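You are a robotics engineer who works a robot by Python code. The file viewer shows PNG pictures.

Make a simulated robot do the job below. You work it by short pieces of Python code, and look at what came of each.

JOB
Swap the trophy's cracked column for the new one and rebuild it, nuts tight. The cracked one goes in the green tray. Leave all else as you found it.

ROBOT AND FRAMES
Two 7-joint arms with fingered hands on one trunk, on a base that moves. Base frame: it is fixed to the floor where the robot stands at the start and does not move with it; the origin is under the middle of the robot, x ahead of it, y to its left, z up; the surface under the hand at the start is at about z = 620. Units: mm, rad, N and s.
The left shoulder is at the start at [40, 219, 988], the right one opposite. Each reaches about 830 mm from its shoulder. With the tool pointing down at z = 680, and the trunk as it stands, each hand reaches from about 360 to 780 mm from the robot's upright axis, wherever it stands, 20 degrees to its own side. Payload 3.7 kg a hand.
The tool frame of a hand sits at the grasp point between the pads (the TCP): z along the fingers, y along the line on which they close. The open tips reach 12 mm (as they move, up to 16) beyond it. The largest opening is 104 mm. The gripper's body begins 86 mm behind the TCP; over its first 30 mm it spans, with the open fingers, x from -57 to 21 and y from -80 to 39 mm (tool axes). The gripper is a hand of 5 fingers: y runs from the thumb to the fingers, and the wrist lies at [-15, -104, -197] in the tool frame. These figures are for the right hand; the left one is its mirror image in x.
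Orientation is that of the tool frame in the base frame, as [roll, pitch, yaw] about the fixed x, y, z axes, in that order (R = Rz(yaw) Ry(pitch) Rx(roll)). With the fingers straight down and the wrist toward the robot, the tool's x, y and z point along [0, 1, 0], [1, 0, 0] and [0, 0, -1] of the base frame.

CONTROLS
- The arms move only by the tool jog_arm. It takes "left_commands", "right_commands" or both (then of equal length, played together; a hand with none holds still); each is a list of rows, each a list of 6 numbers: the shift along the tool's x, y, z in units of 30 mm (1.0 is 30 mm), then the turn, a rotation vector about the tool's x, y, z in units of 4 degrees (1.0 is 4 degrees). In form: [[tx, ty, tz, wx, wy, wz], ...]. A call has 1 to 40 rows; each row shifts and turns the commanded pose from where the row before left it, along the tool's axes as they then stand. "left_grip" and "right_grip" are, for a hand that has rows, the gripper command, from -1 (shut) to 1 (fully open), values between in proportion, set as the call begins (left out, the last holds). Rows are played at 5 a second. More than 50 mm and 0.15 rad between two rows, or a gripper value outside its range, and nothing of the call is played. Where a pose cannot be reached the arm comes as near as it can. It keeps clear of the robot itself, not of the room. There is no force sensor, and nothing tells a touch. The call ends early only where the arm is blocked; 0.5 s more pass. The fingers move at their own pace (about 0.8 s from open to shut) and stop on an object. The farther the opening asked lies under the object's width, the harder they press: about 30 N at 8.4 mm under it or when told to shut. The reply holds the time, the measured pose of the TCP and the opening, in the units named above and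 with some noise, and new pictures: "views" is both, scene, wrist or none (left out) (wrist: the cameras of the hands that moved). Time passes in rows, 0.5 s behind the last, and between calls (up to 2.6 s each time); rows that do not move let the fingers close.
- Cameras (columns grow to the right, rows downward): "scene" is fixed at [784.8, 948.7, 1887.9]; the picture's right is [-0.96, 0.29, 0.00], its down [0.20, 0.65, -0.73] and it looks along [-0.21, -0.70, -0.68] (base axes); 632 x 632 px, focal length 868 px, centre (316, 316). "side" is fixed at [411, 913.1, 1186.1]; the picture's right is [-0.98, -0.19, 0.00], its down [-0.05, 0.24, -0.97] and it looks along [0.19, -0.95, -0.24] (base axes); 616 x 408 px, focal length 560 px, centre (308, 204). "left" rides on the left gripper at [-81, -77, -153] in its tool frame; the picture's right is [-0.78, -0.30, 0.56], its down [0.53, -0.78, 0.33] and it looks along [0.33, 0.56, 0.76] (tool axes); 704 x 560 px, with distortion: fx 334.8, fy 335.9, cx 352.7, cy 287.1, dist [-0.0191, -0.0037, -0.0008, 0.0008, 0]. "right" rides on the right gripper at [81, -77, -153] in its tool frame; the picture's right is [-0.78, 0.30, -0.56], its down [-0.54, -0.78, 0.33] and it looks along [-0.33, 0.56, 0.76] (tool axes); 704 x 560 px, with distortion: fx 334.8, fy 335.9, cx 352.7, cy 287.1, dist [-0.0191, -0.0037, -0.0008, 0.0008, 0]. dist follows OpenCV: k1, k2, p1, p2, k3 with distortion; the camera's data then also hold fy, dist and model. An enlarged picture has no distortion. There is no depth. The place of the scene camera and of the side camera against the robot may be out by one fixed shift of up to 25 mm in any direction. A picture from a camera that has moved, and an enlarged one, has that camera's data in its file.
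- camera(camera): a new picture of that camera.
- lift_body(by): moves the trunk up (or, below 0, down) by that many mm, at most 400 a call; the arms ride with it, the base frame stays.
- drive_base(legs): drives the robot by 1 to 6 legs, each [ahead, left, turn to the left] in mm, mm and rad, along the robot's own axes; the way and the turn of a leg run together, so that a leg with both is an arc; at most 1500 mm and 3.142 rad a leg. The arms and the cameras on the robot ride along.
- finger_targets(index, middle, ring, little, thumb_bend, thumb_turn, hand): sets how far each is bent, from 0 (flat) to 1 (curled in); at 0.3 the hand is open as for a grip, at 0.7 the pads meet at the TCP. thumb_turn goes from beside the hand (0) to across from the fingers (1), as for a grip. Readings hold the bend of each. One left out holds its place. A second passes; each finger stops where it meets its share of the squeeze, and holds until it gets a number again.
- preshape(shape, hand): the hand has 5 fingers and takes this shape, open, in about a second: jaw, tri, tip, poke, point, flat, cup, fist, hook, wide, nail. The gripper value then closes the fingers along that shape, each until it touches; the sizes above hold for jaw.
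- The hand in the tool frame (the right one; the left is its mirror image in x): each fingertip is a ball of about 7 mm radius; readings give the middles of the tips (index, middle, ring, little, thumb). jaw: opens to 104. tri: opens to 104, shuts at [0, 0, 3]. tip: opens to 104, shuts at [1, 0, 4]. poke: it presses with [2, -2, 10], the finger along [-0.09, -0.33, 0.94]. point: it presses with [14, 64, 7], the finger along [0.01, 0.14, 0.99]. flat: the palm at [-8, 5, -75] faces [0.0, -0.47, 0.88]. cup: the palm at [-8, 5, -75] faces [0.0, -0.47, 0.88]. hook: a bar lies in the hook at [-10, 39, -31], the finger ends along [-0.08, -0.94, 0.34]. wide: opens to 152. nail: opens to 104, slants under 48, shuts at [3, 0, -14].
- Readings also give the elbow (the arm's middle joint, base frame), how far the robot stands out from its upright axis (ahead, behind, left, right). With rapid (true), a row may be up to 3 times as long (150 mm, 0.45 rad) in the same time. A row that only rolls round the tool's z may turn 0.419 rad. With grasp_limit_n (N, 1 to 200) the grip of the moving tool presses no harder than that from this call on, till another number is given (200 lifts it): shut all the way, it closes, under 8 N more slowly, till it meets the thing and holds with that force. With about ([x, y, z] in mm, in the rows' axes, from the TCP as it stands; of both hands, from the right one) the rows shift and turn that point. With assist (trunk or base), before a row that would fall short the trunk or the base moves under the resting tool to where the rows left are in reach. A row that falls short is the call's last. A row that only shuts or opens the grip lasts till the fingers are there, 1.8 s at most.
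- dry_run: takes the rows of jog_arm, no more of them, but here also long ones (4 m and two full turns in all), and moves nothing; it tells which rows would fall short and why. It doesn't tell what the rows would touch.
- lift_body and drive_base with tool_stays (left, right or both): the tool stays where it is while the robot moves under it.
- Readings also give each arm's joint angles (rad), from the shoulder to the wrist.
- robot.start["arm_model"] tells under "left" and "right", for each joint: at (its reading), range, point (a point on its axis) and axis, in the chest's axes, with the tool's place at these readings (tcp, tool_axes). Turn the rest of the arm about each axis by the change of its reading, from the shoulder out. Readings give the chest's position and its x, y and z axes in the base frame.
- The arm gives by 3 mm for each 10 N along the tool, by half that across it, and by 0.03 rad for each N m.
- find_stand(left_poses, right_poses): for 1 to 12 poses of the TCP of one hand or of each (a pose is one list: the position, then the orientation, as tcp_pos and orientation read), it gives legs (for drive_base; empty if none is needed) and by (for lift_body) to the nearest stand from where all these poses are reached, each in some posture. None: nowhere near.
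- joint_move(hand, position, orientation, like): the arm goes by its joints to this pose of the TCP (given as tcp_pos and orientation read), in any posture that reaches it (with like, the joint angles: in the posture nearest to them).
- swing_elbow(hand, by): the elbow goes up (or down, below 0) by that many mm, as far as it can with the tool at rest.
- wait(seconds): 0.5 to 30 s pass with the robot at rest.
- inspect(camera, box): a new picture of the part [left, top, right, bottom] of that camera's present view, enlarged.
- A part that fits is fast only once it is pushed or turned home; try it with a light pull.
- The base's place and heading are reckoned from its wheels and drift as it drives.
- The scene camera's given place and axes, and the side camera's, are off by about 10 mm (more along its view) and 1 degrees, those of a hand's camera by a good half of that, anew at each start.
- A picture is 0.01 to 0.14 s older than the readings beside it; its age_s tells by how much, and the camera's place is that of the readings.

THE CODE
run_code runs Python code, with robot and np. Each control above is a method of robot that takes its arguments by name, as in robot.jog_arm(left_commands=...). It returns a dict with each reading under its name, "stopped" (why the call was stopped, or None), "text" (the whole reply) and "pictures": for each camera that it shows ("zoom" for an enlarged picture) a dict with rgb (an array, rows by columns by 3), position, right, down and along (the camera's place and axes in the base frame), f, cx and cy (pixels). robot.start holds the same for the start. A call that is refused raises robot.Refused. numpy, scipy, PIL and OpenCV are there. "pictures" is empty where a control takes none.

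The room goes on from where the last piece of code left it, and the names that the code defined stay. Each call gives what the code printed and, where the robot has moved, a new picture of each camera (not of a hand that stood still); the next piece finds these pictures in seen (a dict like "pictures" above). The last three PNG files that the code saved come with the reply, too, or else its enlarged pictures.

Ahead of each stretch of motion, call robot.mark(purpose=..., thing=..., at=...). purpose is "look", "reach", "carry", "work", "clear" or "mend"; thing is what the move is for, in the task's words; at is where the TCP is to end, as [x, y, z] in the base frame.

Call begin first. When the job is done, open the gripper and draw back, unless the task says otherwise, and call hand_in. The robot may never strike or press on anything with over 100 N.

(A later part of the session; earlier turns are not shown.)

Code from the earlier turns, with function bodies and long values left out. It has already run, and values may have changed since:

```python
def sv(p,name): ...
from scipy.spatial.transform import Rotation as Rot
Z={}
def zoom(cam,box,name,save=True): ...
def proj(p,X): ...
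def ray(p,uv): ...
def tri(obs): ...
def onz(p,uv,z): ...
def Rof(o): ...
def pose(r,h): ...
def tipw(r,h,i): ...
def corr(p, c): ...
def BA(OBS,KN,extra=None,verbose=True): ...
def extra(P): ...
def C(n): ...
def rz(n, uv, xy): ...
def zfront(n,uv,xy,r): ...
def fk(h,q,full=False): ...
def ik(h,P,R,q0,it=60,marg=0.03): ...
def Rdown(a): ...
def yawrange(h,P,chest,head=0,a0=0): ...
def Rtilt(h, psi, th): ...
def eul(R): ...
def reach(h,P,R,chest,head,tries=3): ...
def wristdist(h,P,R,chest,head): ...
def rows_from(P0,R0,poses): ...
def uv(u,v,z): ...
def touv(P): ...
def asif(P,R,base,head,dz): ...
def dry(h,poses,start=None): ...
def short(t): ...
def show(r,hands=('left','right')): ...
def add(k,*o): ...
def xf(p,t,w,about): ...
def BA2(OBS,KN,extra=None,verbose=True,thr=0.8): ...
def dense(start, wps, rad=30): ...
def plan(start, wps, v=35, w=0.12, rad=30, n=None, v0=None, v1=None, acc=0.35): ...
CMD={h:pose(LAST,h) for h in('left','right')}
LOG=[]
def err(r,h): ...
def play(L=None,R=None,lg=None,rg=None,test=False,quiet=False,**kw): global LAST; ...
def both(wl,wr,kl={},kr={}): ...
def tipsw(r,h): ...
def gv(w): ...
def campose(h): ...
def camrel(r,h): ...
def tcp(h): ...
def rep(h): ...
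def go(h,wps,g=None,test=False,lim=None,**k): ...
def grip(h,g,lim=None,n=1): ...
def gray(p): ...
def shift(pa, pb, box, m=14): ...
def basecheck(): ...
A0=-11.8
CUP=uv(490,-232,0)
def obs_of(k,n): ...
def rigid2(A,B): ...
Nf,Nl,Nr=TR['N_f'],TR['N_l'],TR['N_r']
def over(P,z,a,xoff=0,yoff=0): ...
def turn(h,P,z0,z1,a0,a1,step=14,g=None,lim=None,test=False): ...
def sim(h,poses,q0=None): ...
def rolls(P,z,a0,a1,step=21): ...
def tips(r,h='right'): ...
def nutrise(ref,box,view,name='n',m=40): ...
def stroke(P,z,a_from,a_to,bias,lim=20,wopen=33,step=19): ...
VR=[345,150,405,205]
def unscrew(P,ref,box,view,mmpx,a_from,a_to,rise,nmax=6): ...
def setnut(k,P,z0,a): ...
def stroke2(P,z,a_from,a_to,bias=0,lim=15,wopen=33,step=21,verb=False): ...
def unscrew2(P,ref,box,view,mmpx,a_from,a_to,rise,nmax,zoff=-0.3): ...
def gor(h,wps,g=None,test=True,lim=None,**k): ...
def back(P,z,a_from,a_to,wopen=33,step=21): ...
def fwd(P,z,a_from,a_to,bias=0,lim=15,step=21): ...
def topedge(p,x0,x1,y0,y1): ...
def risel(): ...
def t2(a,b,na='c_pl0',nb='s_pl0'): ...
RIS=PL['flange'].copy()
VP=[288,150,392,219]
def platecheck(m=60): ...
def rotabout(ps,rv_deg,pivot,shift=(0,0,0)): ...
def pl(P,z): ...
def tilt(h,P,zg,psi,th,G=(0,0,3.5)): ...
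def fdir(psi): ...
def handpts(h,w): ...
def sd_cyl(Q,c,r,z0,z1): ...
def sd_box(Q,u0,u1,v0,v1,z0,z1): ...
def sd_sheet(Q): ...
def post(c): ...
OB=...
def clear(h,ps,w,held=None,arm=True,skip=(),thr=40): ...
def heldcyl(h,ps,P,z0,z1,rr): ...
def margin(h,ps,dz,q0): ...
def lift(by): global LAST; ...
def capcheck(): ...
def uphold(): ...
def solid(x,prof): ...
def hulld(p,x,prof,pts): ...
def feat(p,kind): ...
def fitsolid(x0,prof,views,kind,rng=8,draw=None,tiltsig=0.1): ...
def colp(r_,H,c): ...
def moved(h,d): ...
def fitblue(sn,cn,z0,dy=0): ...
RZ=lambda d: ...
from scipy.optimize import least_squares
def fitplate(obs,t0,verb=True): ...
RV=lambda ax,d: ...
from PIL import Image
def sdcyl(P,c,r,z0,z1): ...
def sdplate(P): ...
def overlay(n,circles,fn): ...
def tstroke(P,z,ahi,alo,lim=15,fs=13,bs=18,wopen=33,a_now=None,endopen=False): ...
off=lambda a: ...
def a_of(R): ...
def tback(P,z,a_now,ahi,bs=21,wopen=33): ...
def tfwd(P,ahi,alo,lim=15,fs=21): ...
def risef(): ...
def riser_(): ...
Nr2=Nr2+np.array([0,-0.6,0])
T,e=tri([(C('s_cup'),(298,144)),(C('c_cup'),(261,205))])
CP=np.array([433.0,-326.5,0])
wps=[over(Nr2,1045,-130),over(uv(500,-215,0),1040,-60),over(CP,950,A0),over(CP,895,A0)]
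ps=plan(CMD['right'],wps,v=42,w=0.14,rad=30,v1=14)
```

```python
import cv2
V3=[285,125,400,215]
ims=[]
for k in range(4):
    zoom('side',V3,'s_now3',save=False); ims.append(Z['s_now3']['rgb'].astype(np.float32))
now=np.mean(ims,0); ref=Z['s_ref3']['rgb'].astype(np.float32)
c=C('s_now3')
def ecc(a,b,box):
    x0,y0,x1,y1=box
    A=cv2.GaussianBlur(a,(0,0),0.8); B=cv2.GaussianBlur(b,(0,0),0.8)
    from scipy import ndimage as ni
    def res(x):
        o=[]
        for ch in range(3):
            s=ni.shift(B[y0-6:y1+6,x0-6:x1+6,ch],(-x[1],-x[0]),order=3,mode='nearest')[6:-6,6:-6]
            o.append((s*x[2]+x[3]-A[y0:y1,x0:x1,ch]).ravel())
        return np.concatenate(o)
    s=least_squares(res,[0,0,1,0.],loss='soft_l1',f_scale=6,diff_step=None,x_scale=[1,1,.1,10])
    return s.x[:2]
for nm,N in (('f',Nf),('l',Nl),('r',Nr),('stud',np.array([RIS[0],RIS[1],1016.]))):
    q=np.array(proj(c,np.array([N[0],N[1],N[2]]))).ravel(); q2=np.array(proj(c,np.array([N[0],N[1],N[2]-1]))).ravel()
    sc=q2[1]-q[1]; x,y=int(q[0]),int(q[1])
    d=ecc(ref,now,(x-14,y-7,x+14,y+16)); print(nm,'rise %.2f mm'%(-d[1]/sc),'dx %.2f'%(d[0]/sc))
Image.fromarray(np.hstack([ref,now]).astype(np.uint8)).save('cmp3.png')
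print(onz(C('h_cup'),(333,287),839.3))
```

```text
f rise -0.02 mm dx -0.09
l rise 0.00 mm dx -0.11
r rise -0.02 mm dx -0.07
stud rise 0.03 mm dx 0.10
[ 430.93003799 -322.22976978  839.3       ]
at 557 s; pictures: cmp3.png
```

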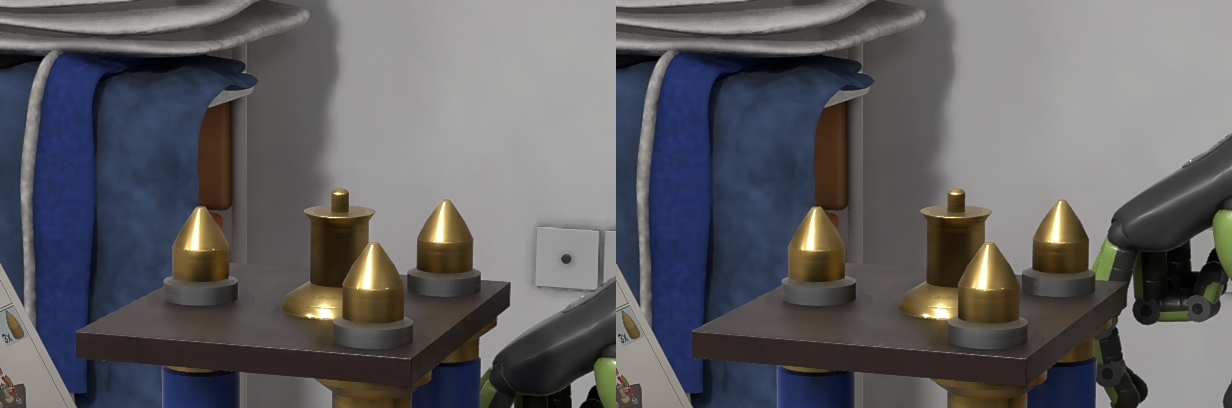

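```python
CP=np.array([433.3,-323.3,0])
ps=[over(CP,zz,A0) for zz in (888,876,860,846,835,828,824.3)]
r=play(R=ps,rg=gv(82)); rep('right')
if abs(r['right_tcp_pos'][2]-825)<3:
    r=grip('right',-1,lim=18)
z=zoom('right',[220,220,470,420],'h_cup_g')
z=zoom('side',[370,215,430,275],'s_cup_g')
OB.pop('cup')
wps=[over(CP,900,A0),over(CP,1050,A0),over(uv(535,-150,0),1112,A0),over(RIS,1104,A0),over(RIS,1084,A0)]
ps=plan(CMD['right'],wps,v=40,w=0.14,rad=35,v1=5)
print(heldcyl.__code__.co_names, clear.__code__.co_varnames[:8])
for p,R in ps:
    pts=np.array([[p[0]+rr*np.cos(t),p[1]+rr*np.sin(t),p[2]+dz] for t in np.linspace(0,6.28,24) for rr,dz in ((29,14),(29,-20),(18,-40),(17,-60.6),(0,-60.6))])
    print(np.round(p,1),{k:round(float(OB[k](pts).min()),1) for k in ('plate','post_r','nut_r','riser','base') if OB[k](pts).min()<30})
clear('right',ps,48)
ok=play(R=ps,test=True)
```

```text
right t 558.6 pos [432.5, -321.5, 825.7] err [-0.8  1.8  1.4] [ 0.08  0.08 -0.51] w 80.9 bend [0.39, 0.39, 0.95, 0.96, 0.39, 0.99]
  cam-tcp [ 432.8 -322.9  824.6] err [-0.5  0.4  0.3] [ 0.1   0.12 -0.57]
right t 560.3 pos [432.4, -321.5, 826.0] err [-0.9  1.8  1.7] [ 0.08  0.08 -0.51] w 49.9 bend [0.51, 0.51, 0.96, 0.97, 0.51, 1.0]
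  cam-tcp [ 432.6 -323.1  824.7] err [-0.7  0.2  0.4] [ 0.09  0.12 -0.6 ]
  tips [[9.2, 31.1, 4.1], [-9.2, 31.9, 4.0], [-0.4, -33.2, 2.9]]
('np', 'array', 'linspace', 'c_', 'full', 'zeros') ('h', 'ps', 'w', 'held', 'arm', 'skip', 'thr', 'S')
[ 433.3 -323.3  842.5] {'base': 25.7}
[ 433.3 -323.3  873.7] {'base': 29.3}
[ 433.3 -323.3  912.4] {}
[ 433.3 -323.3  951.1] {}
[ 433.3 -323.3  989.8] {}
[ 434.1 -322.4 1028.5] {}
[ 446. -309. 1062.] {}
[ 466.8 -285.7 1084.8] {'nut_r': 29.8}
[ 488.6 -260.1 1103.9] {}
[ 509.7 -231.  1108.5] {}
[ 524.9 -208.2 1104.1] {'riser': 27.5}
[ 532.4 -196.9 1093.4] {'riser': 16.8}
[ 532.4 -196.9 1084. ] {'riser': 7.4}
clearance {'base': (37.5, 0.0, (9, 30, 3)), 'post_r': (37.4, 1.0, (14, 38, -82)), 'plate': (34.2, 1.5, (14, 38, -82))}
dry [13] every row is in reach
at 561 s; pictures: scene, right, side, h_cup_g.png, s_cup_g.png
```

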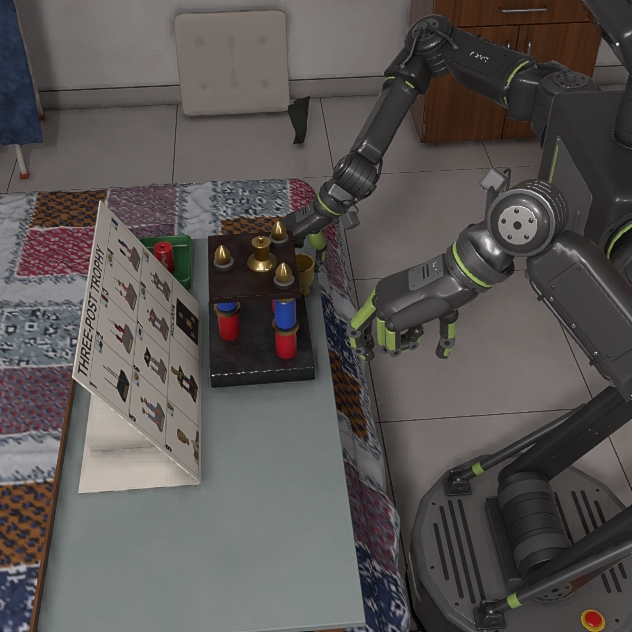

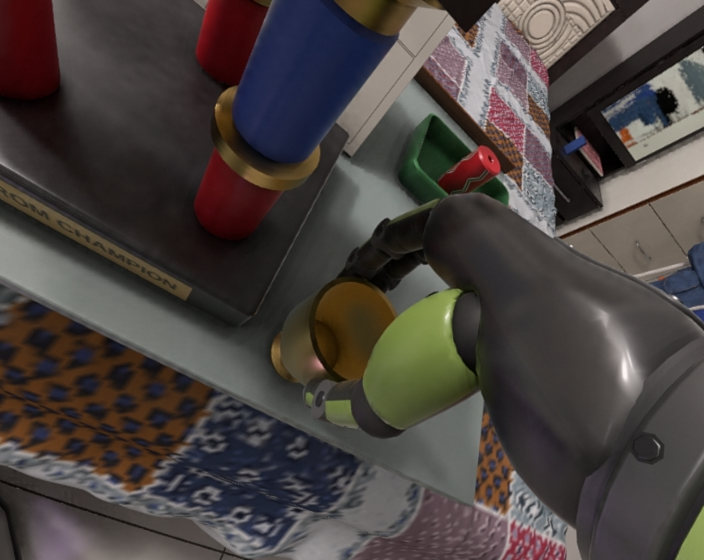

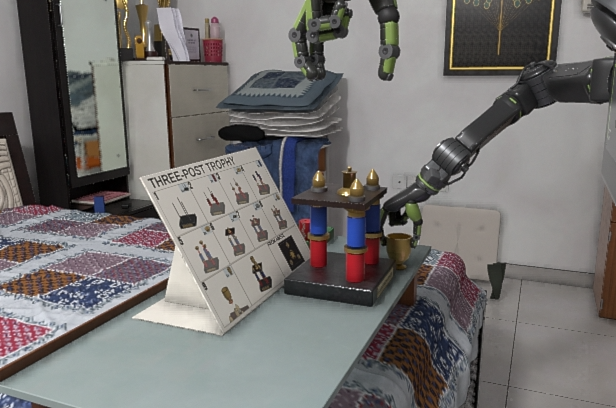

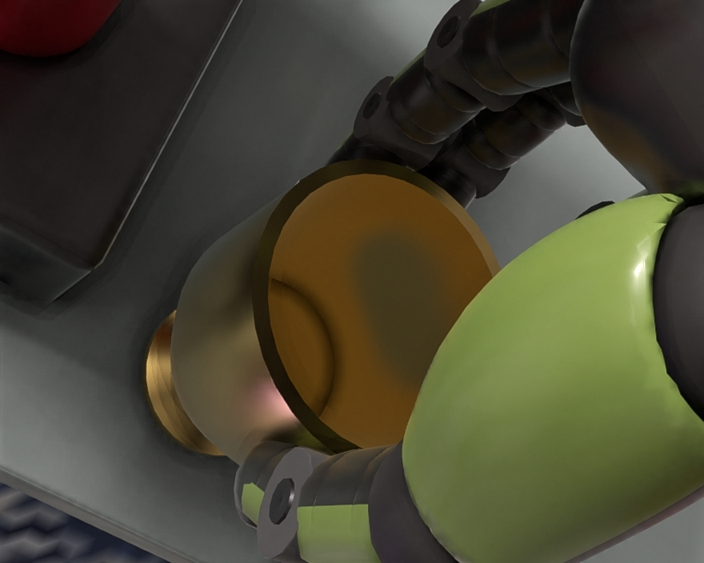

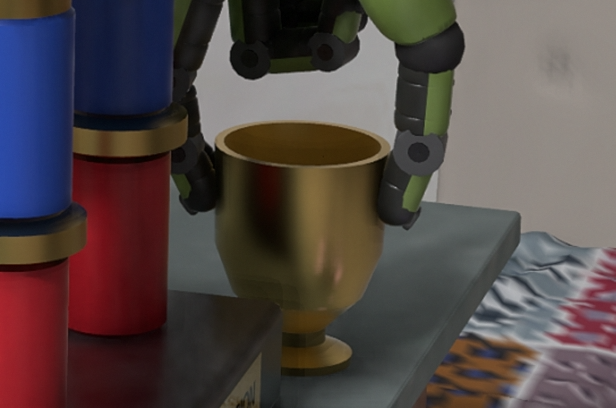

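```python
robot.mark(purpose='carry',thing='cup',at=[float(RIS[0]),float(RIS[1]),1066.0])
r=play(R=ps); rep('right'); print(tips(r,'right'))
z=zoom('side',[305,115,395,180],'s_cup_h')
z=zoom('scene',[228,185,292,255],'c_cup_h')
z=zoom('right',[220,260,420,420],'h_cup_h')
```

```text
right t 563.8 pos [533.1, -196.2, 1084.7] err [0.7 0.7 0.7] [ 0.08  0.08 -0.51] w 45.9 bend [0.52, 0.51, 1.0, 1.0, 0.56, 1.0]
  cam-tcp [ 533.4 -195.8 1084.5] err [1.1 1.1 0.5] [ 0.06  0.08 -0.65]
[[9.1, 29.6, 4.1], [-8.4, 32.6, 3.8], [-1.3, -32.6, 3.2]]
at 564 s; pictures: scene, right, side, s_cup_h.png, c_cup_h.png, h_cup_h.png
```

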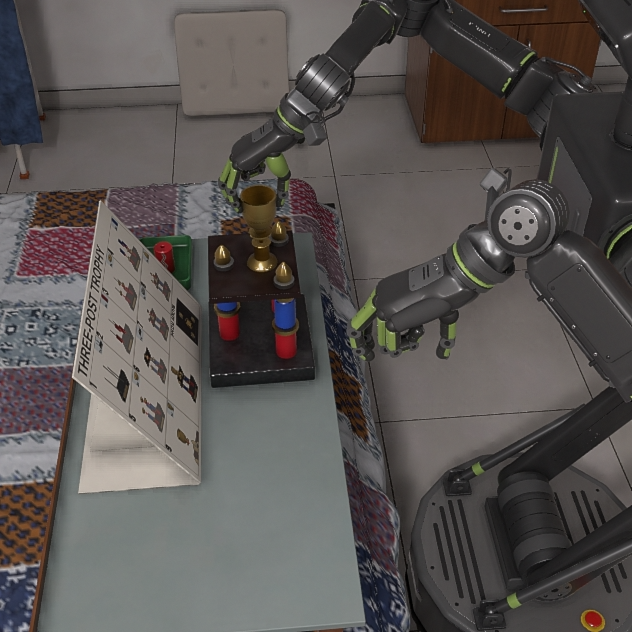

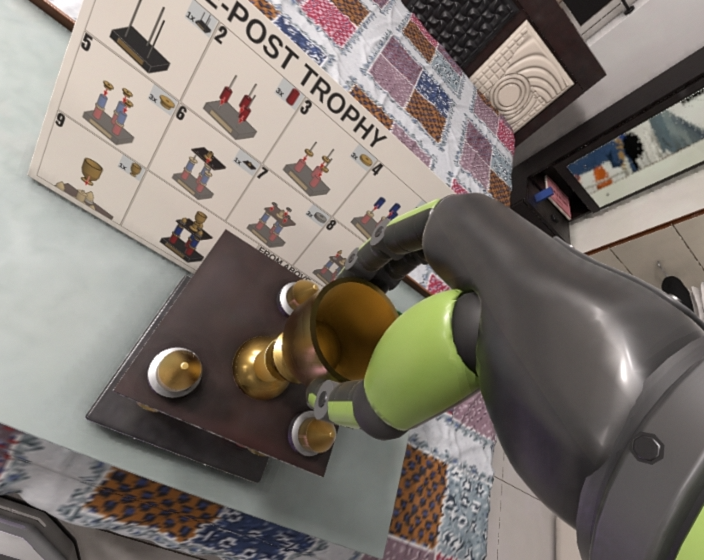

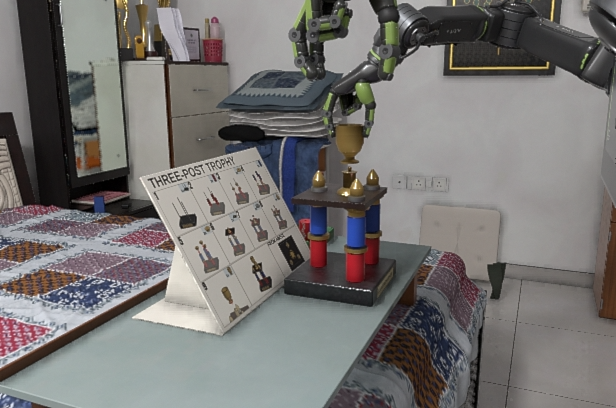

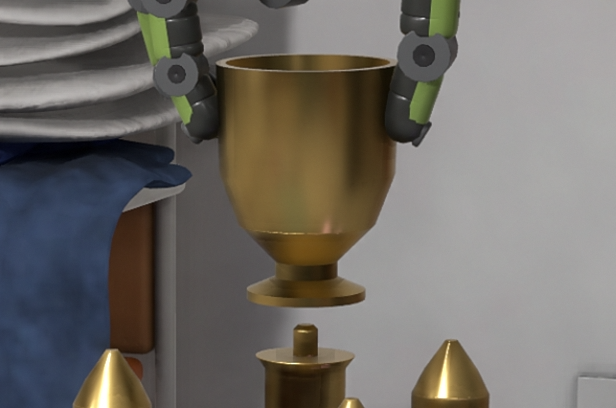

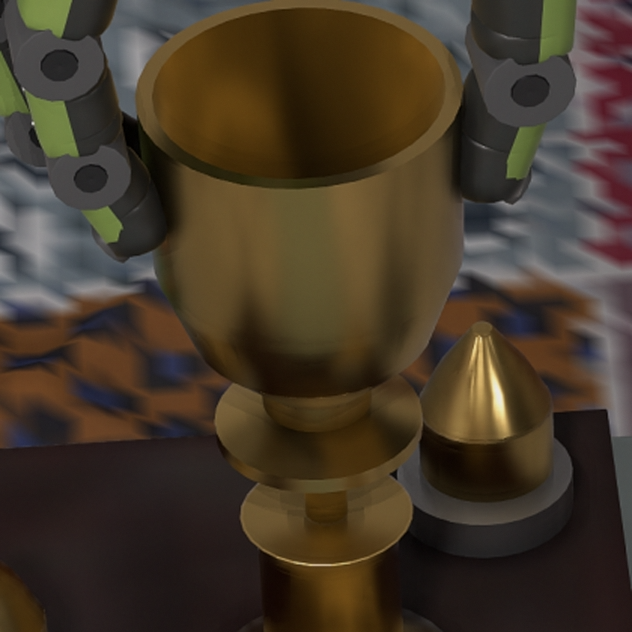

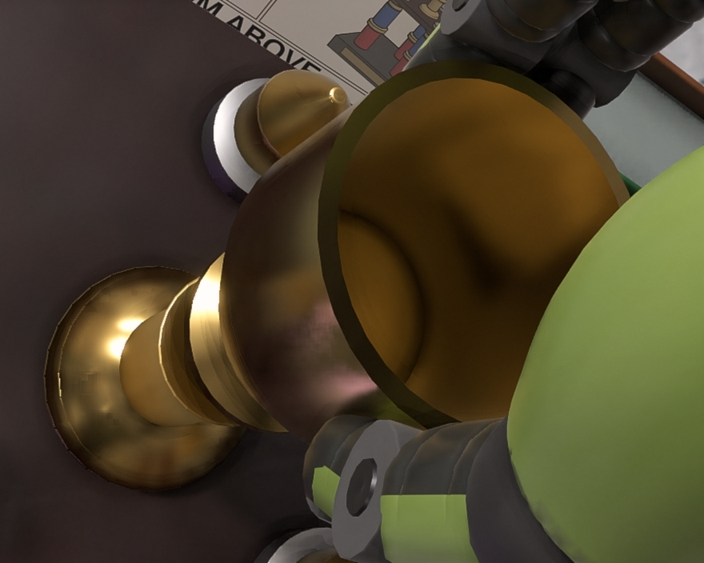

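```python
cs,cc=C('s_cup_h'),C('c_cup_h')
def circ_ext(c,P,rr):
    q=np.array([np.array(proj(c,P+rr*np.array([np.cos(t),np.sin(t),0]))).ravel()[:2] for t in np.linspace(0,2*np.pi,240)])
    i,j=q[:,0].argmin(),q[:,0].argmax()
    return q[:,0].min(),q[:,0].max(),q[:,1].max(),(q[i,1]+q[j,1])/2
def fitc(s,cn,x0):
    def res(x):
        a=circ_ext(cs,x[:3],x[3]); b=circ_ext(cc,x[:3],x[3])
        return [a[0]-s[0],a[1]-s[1],a[3]-s[2],b[0]-cn[0],b[1]-cn[1],b[2]-cn[2]]
    o=least_squares(res,x0,diff_step=1e-4); return np.round(o.x,1),np.round(o.fun,1)
print('foot top',fitc((246,366,291),(215,424,480),[532,-197,1026,19]))
print('flange',fitc((256,355,356),(241,412,566),[532,-197,1006,15]))
print('rim',fitc((216,398,63),(136,463,188),[532,-197,1099,29]))
overlay('c_cup_h',[(fitc((246,366,291),(215,424,480),[532,-197,1026,19])[0][:3],19,(0,255,255))],'ov_cup.png')
```

```text
foot top (array([ 532.2, -198.4, 1026.6,   19.1]), array([ 0.7,  0.5, -0.6, -0.2, -0.4,  0.5]))
flange (array([ 532.3, -196.9, 1005.5,   15.8]), array([-0.1, -0.3,  0.2,  0. ,  0.2, -0.2]))
rim (array([ 532.6, -196.8, 1099.1,   28.8]), array([-0.3,  1.1, -0.4,  0.3, -0.7,  0.3]))
at 564 s; pictures: ov_cup.png
```

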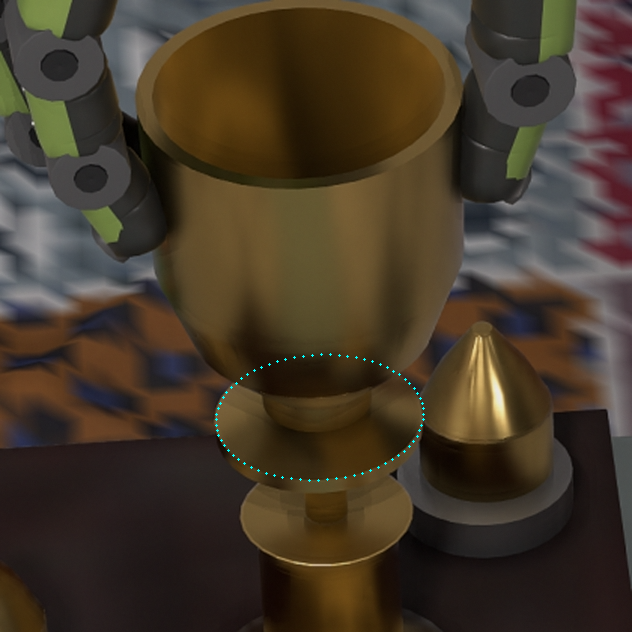

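```python
QC=np.array([RIS[0]-0.1,RIS[1]+1.0,0])
ps=[over(QC,zz,A0) for zz in (1081,1078,1075,1072,1069.5)]
r=play(R=ps); rep('right'); print(tips(r,'right'))
z=zoom('side',[305,115,395,180],'s_cup_h2')
z=zoom('scene',[228,185,292,255],'c_cup_h2')
```

```text
right t 565.0 pos [532.8, -195.3, 1070.4] err [0.5 0.6 0.9] [ 0.09  0.13 -0.51] w 45.5 bend [0.52, 0.51, 1.0, 1.0, 0.54, 1.0]
  cam-tcp [ 532.5 -195.9 1069.6] err [0.2 0.  0.1] [ 0.04  0.13 -0.59]
[[8.8, 31.5, 4.4], [-8.4, 32.6, 3.8], [0.4, -32.4, 3.0]]
at 565 s; pictures: scene, right, side, s_cup_h2.png, c_cup_h2.png
```

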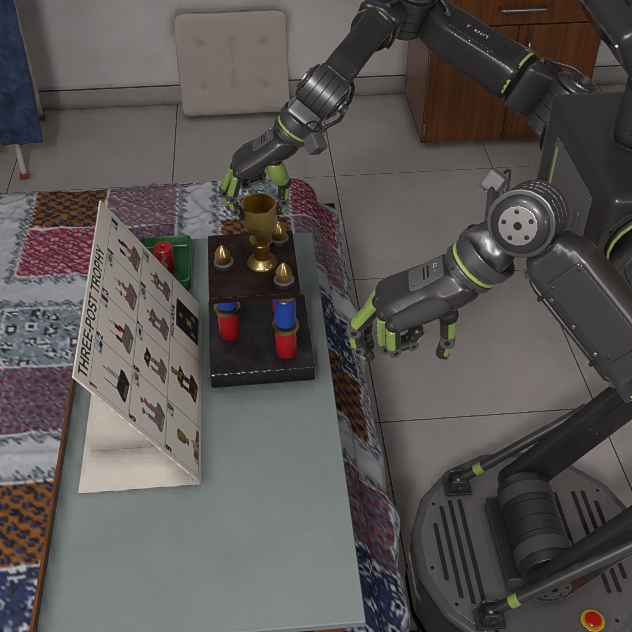

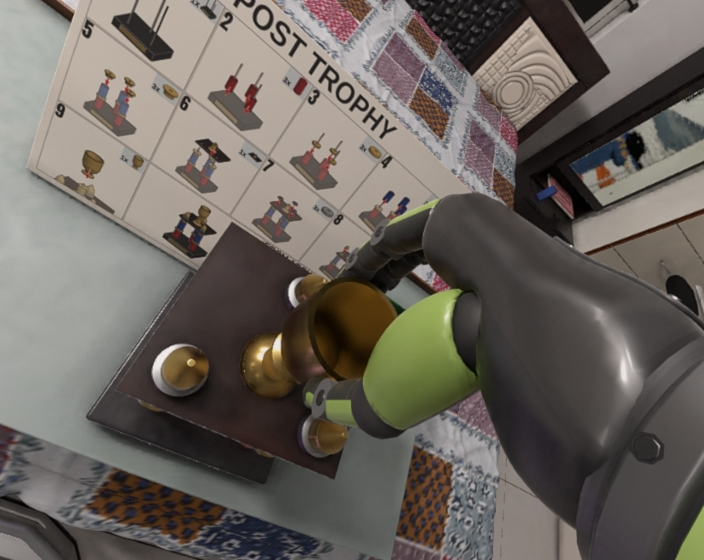

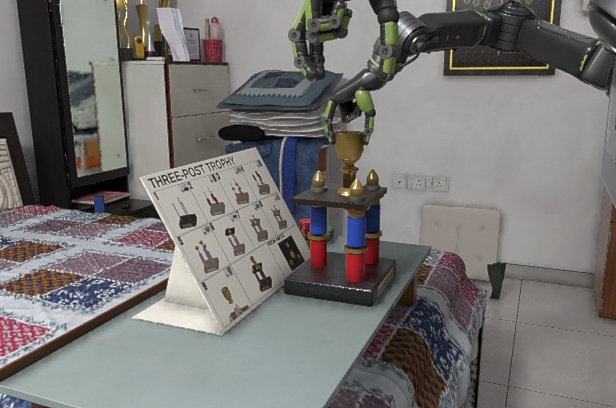

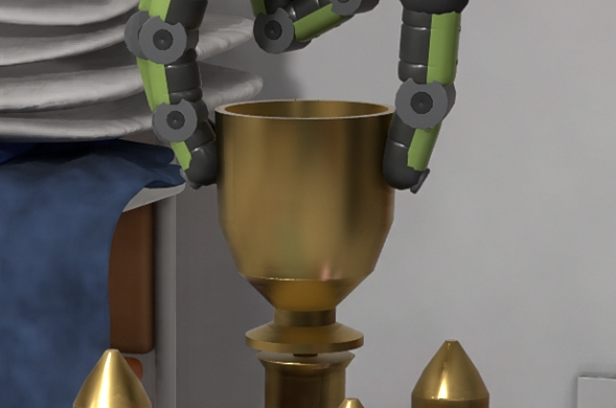

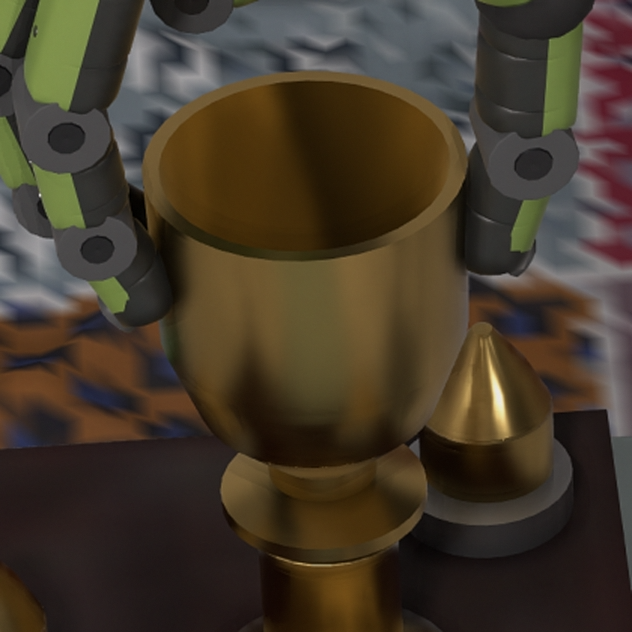

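```python
robot.mark(purpose='work',thing='cup',at=[float(QC[0]),float(QC[1]),1066.0])
ps=[over(QC,zz,A0) for zz in (1067,1064.5,1062,1059.5,1057.5)]
r=play(R=ps,rg=-1,grasp_limit_n=26); rep('right'); print(tips(r,'right'))
z=zoom('side',[305,115,395,180],'s_cup_h3')
z=zoom('scene',[228,185,292,255],'c_cup_h3')
for n in ('s_ref','c_ref'): print(n,Z[n]['rgb'].shape,{k:v for k,v in Z[n].items() if k in('f','cx','cy')})
Image.fromarray(Z['s_ref']['rgb']).save('ref_s.png')
```

```text
right t 566.2 pos [532.1, -195.2, 1067.4] err [-0.2  0.7  9.9] [ 0.08 -0.17 -0.62] w 43.9 bend [0.52, 0.51, 1.0, 1.0, 0.55, 1.0]
  cam-tcp [ 532.4 -195.6 1066.5] err [0.1 0.3 9. ] [ 0.08 -0.19 -0.67]
[[8.1, 30.2, 3.6], [-8.5, 32.3, 4.6], [0.4, -32.4, 3.0]]
s_ref (408, 616, 3) {'f': 2540.9, 'cx': 151.6, 'cy': 358.1}
c_ref (632, 632, 3) {'f': 4425.0, 'cx': 621.8, 'cy': 652.4}
at 566 s; pictures: scene, right, side, s_cup_h3.png, c_cup_h3.png, ref_s.png
```

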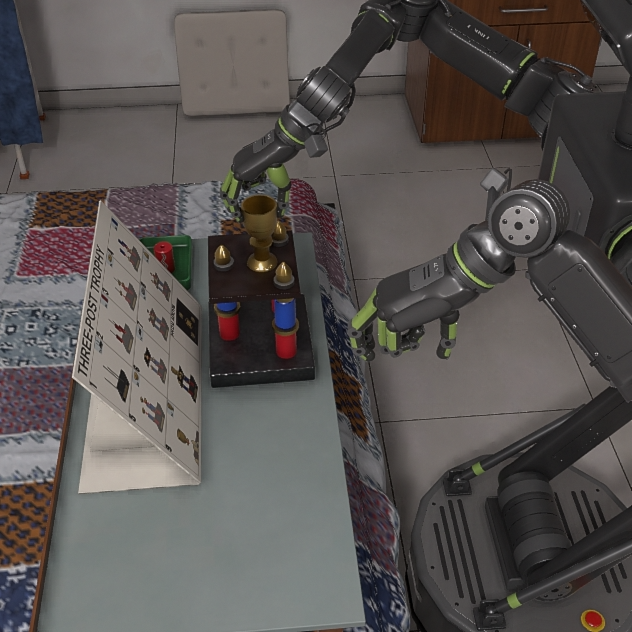

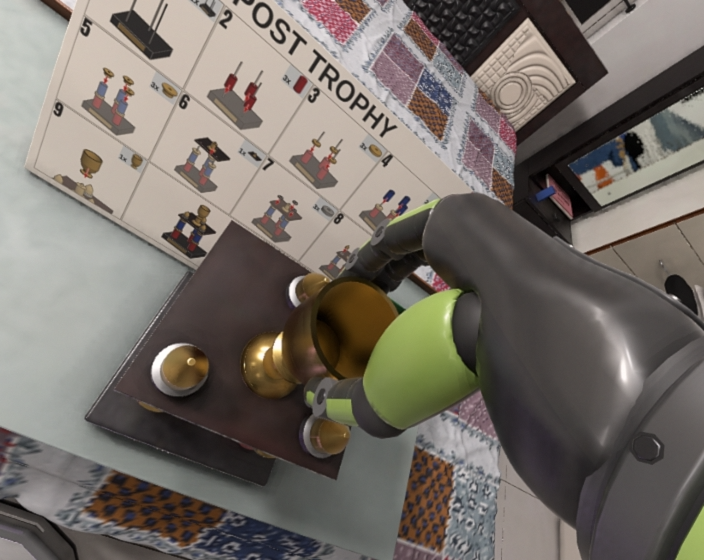

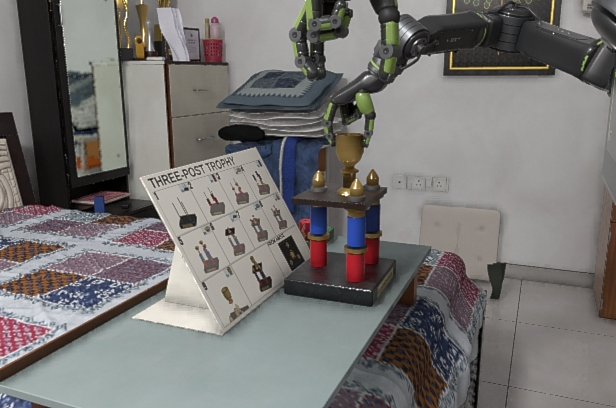

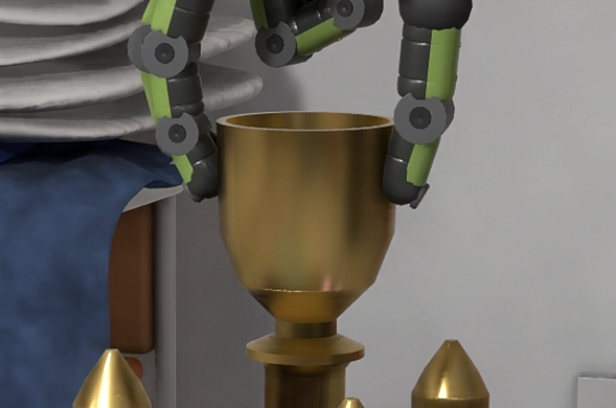

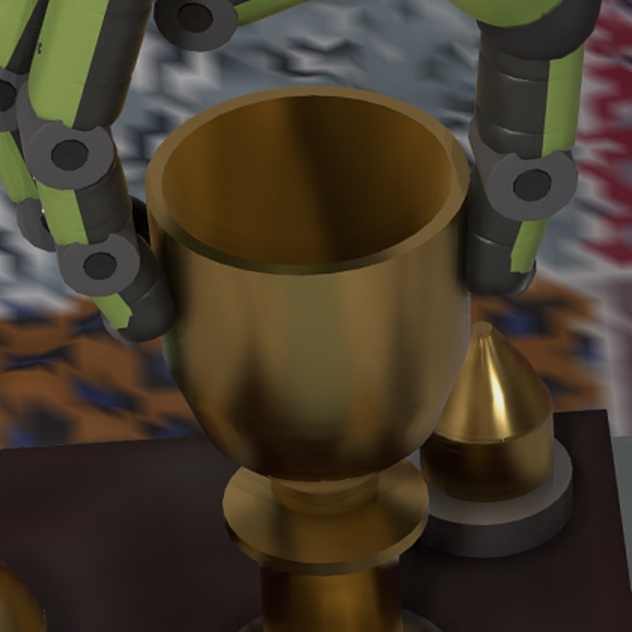

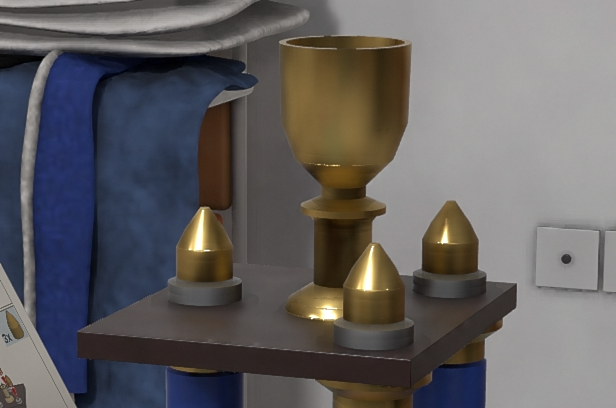

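```python
def cuprise():
    zoom('side',V3,'s_now3',save=False)
    ref=Z['s_ref']['rgb'].astype(np.float32); now=Z['s_now3']['rgb'].astype(np.float32)
    s=shift(Z['s_ref'],Z['s_now3'],(298,185,392,225))
    s2=shift(Z['s_ref'],Z['s_now3'],(345,238,405,300))
    return s,s2
print('pressed',cuprise())
ps=[over(QC,zz,A0) for zz in (1062,1066,1068,1069.2)]
r=play(R=ps,rg=-1,grasp_limit_n=18); rep('right'); print(tips(r,'right'))
print('pulled',cuprise())
z=zoom('side',[305,115,395,180],'s_cup_h4')
```

```text
pressed ((-3.1, -0.7, 0.99), (-1.1, -0.9, 0.99))
right t 567.2 pos [532.9, -194.5, 1067.7] err [ 0.6  1.4 -1.5] [-0.01  0.21 -0.62] w 44.3 bend [0.52, 0.51, 1.0, 1.0, 0.55, 1.0]
  cam-tcp [ 533.1 -196.  1066.8] err [ 0.8 -0.1 -2.4] [ 0.13  0.23 -0.62]
[[8.1, 30.2, 3.6], [-8.5, 32.3, 4.6], [0.4, -32.4, 3.0]]
pulled ((-3.1, -0.7, 0.99), (-1.1, -0.9, 0.99))
at 567 s; pictures: scene, side, s_cup_h4.png
```

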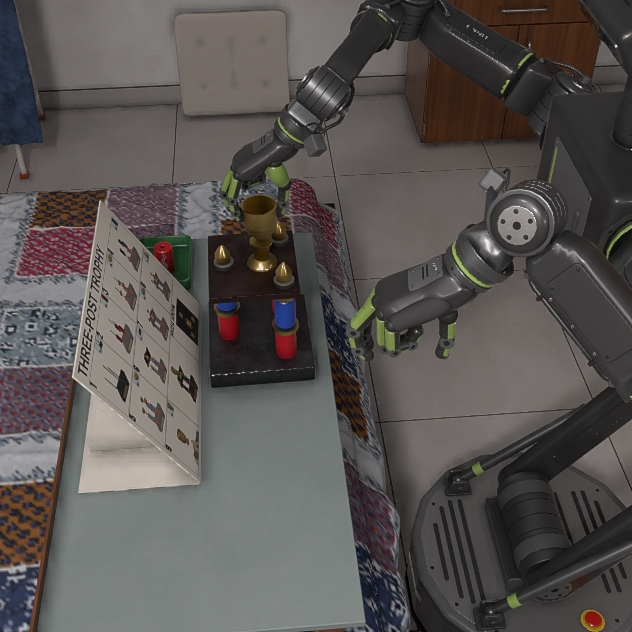

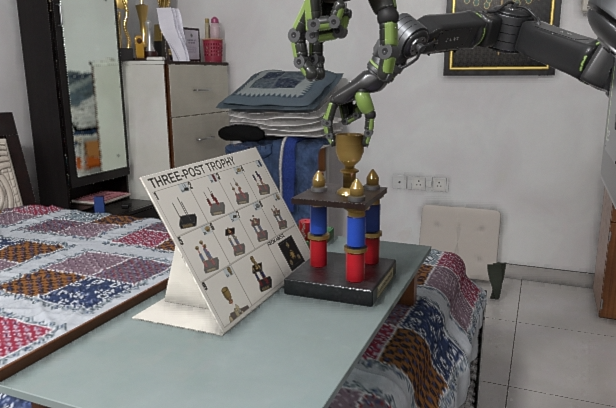

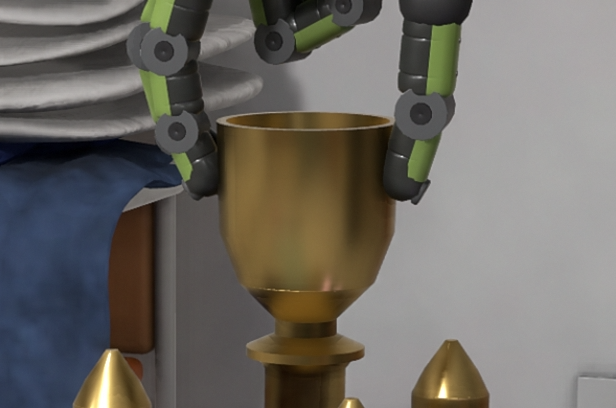

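```python
END=np.array([440,-310,0.])
robot.mark(purpose='clear',thing='cup',at=[440.0,-310.0,1170.0])
r=play(R=[over(QC,1067,A0)]*3,rg=1.0)
print(r['right_grip_width'])
if r['right_grip_width']>80:
    r=go('right',[over(QC,1140,A0),over(END,1170,A0)],v=40,rad=35)
print(cuprise()); basecheck()
z=zoom('side',[270,120,420,310],'s_end')
z=zoom('scene',[130,180,340,400],'c_end')
z=zoom('side',[290,190,400,290],'s_end2')
```

```text
right t 568.4 pos [532.5, -193.6, 1068.6] err [0.2 2.3 1.6] [ 0.02  0.09 -0.51] w 95.8 bend [0.3, 0.3, 0.96, 0.97, 0.34, 0.98]
95.8
right t 570.9 pos [438.7, -309.7, 1170.4] err [-1.3  0.3  0.4] [ 0.02  0.09 -0.51] w 95.8 bend [0.3, 0.3, 0.95, 0.96, 0.34, 0.97]
  cam-tcp [ 439.7 -309.8 1170.1] err [-0.3  0.2  0.1] [ 0.21  0.16 -0.56]
((-3.1, -0.7, 0.99), (-1.1, -1.0, 0.99))
  base shift px: side (-0.1, -0.0, 1.0) (-0.1, -0.0, 0.99) scene (-0.7, -0.2, 1.0) (-0.8, 0.1, 1.0)
at 574 s; pictures: scene, right, side, s_end.png, c_end.png, s_end2.png
```

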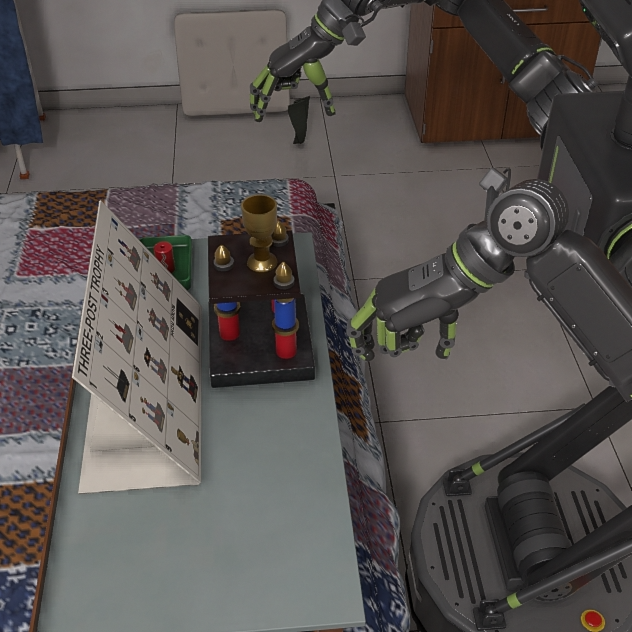

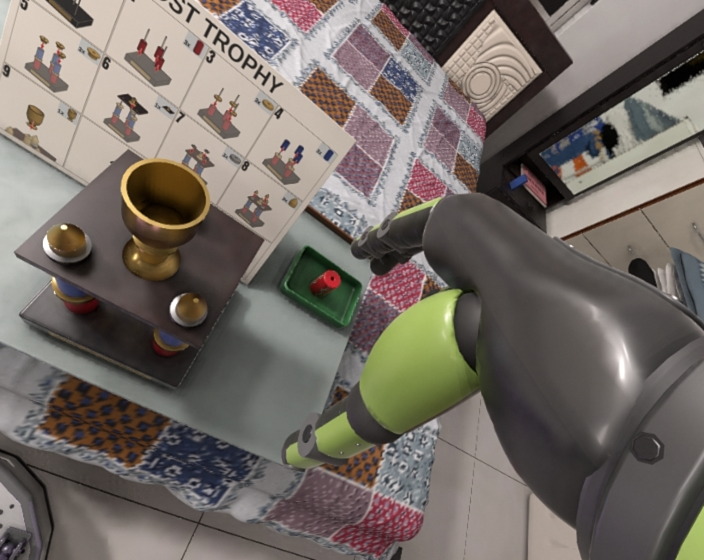

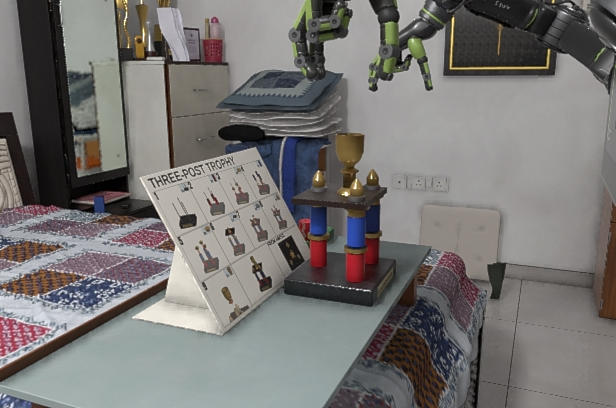

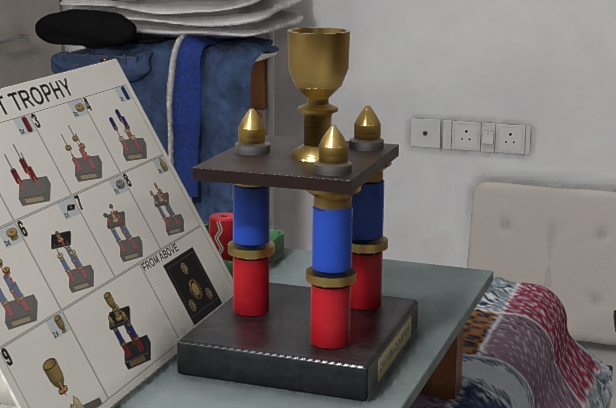

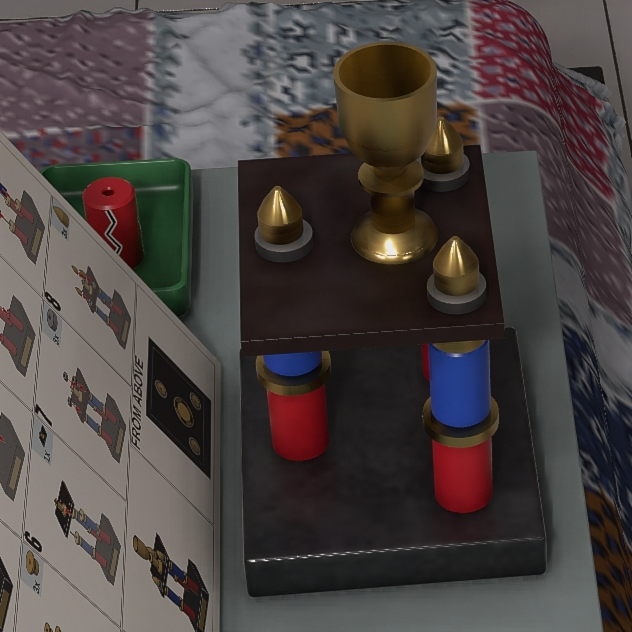

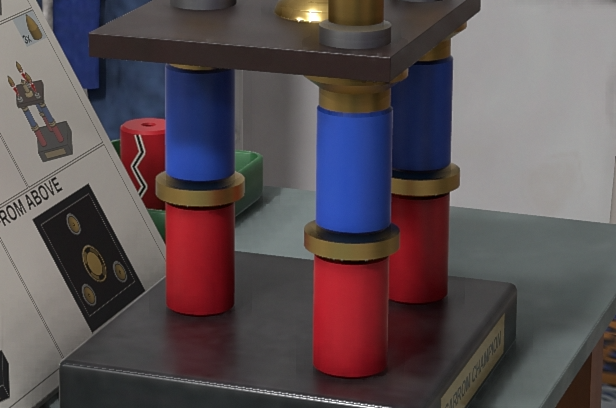

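```python
ims=[]
for k in range(3):
    zoom('side',V3,'s_now3',save=False); ims.append(Z['s_now3']['rgb'].astype(np.float32))
now=np.mean(ims,0); ref=Z['s_ref3']['rgb'].astype(np.float32); c=C('s_now3')
for nm,N in (('f',Nf),('l',Nl),('r',Nr)):
    q=np.array(proj(c,np.array(N))).ravel(); q2=np.array(proj(c,np.array(N)-[0,0,1])).ravel()
    sc=q2[1]-q[1]; x,y=int(q[0]),int(q[1])
    d=ecc(ref,now,(x-14,y-7,x+14,y+16)); print(nm,'rise %.2f mm'%(-d[1]/sc))
a=robot.start['pictures']['scene']['rgb']; b=robot.camera(camera='scene')['pictures']['scene']['rgb']
Image.fromarray(np.hstack([a,b])).save('start_end.png')
```

```text
f rise -0.00 mm
l rise 0.01 mm
r rise -0.52 mm
at 578 s; pictures: start_end.png
```

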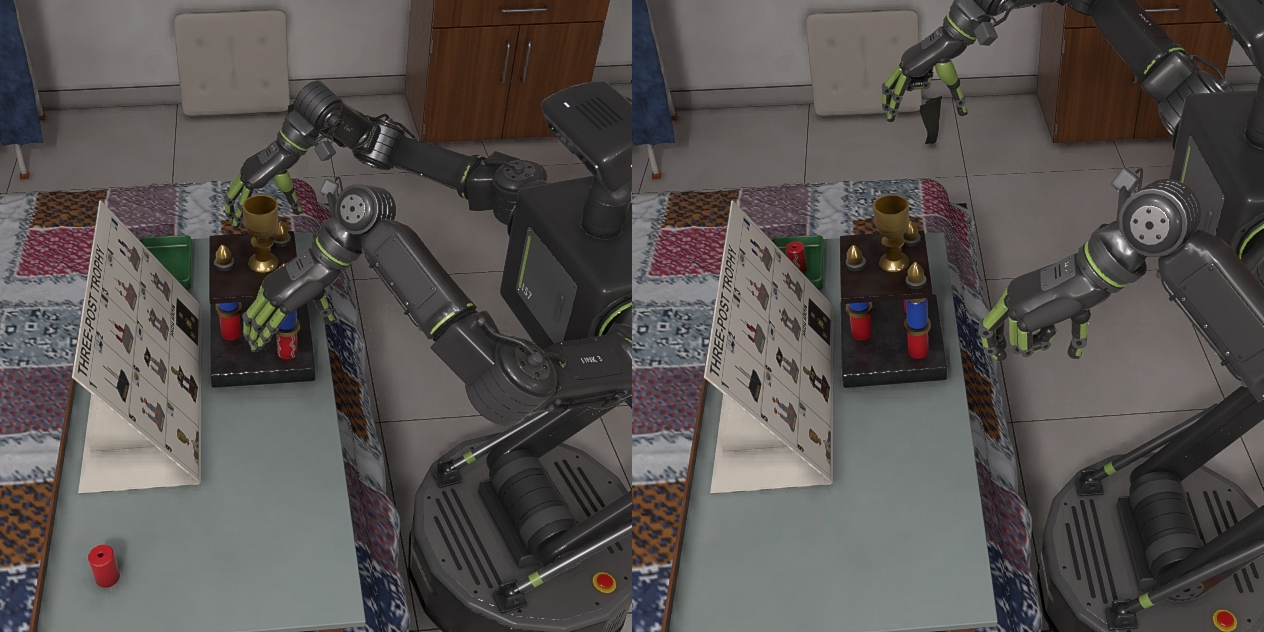

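```python
ref2=Z['s_ref']['rgb'].astype(np.float32)
for nm,box in (('f',(186,200,222,240)),('l',(356,236,392,276)),('r',(432,194,468,234)),('plate nr',(490,276,522,312)),('cup',(298,185,392,225))):
    print(nm,shift(Z['s_ref'],Z['s_now3'],box))
crop=lambda im: cv2.resize(im[185:305,390:530].astype(np.uint8),None,fx=3,fy=3,interpolation=cv2.INTER_CUBIC)
Image.fromarray(np.hstack([crop(ref2),crop(ref),crop(now)])).save('cmp_r3.png')
```

```text
f (-4.1, -0.1, 0.99)
l (-1.1, -1.1, 0.98)
r (-5.2, -0.5, 0.96)
plate nr (-5.5, -1.0, 0.98)
cup (-3.1, -0.7, 0.99)
at 578 s; pictures: cmp_r3.png
```

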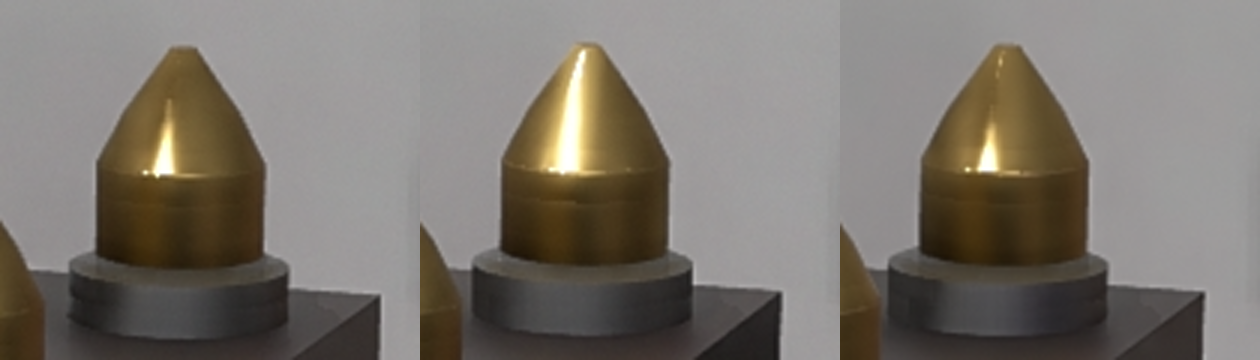

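Request:
hand_in()

```text
Handed in.
```

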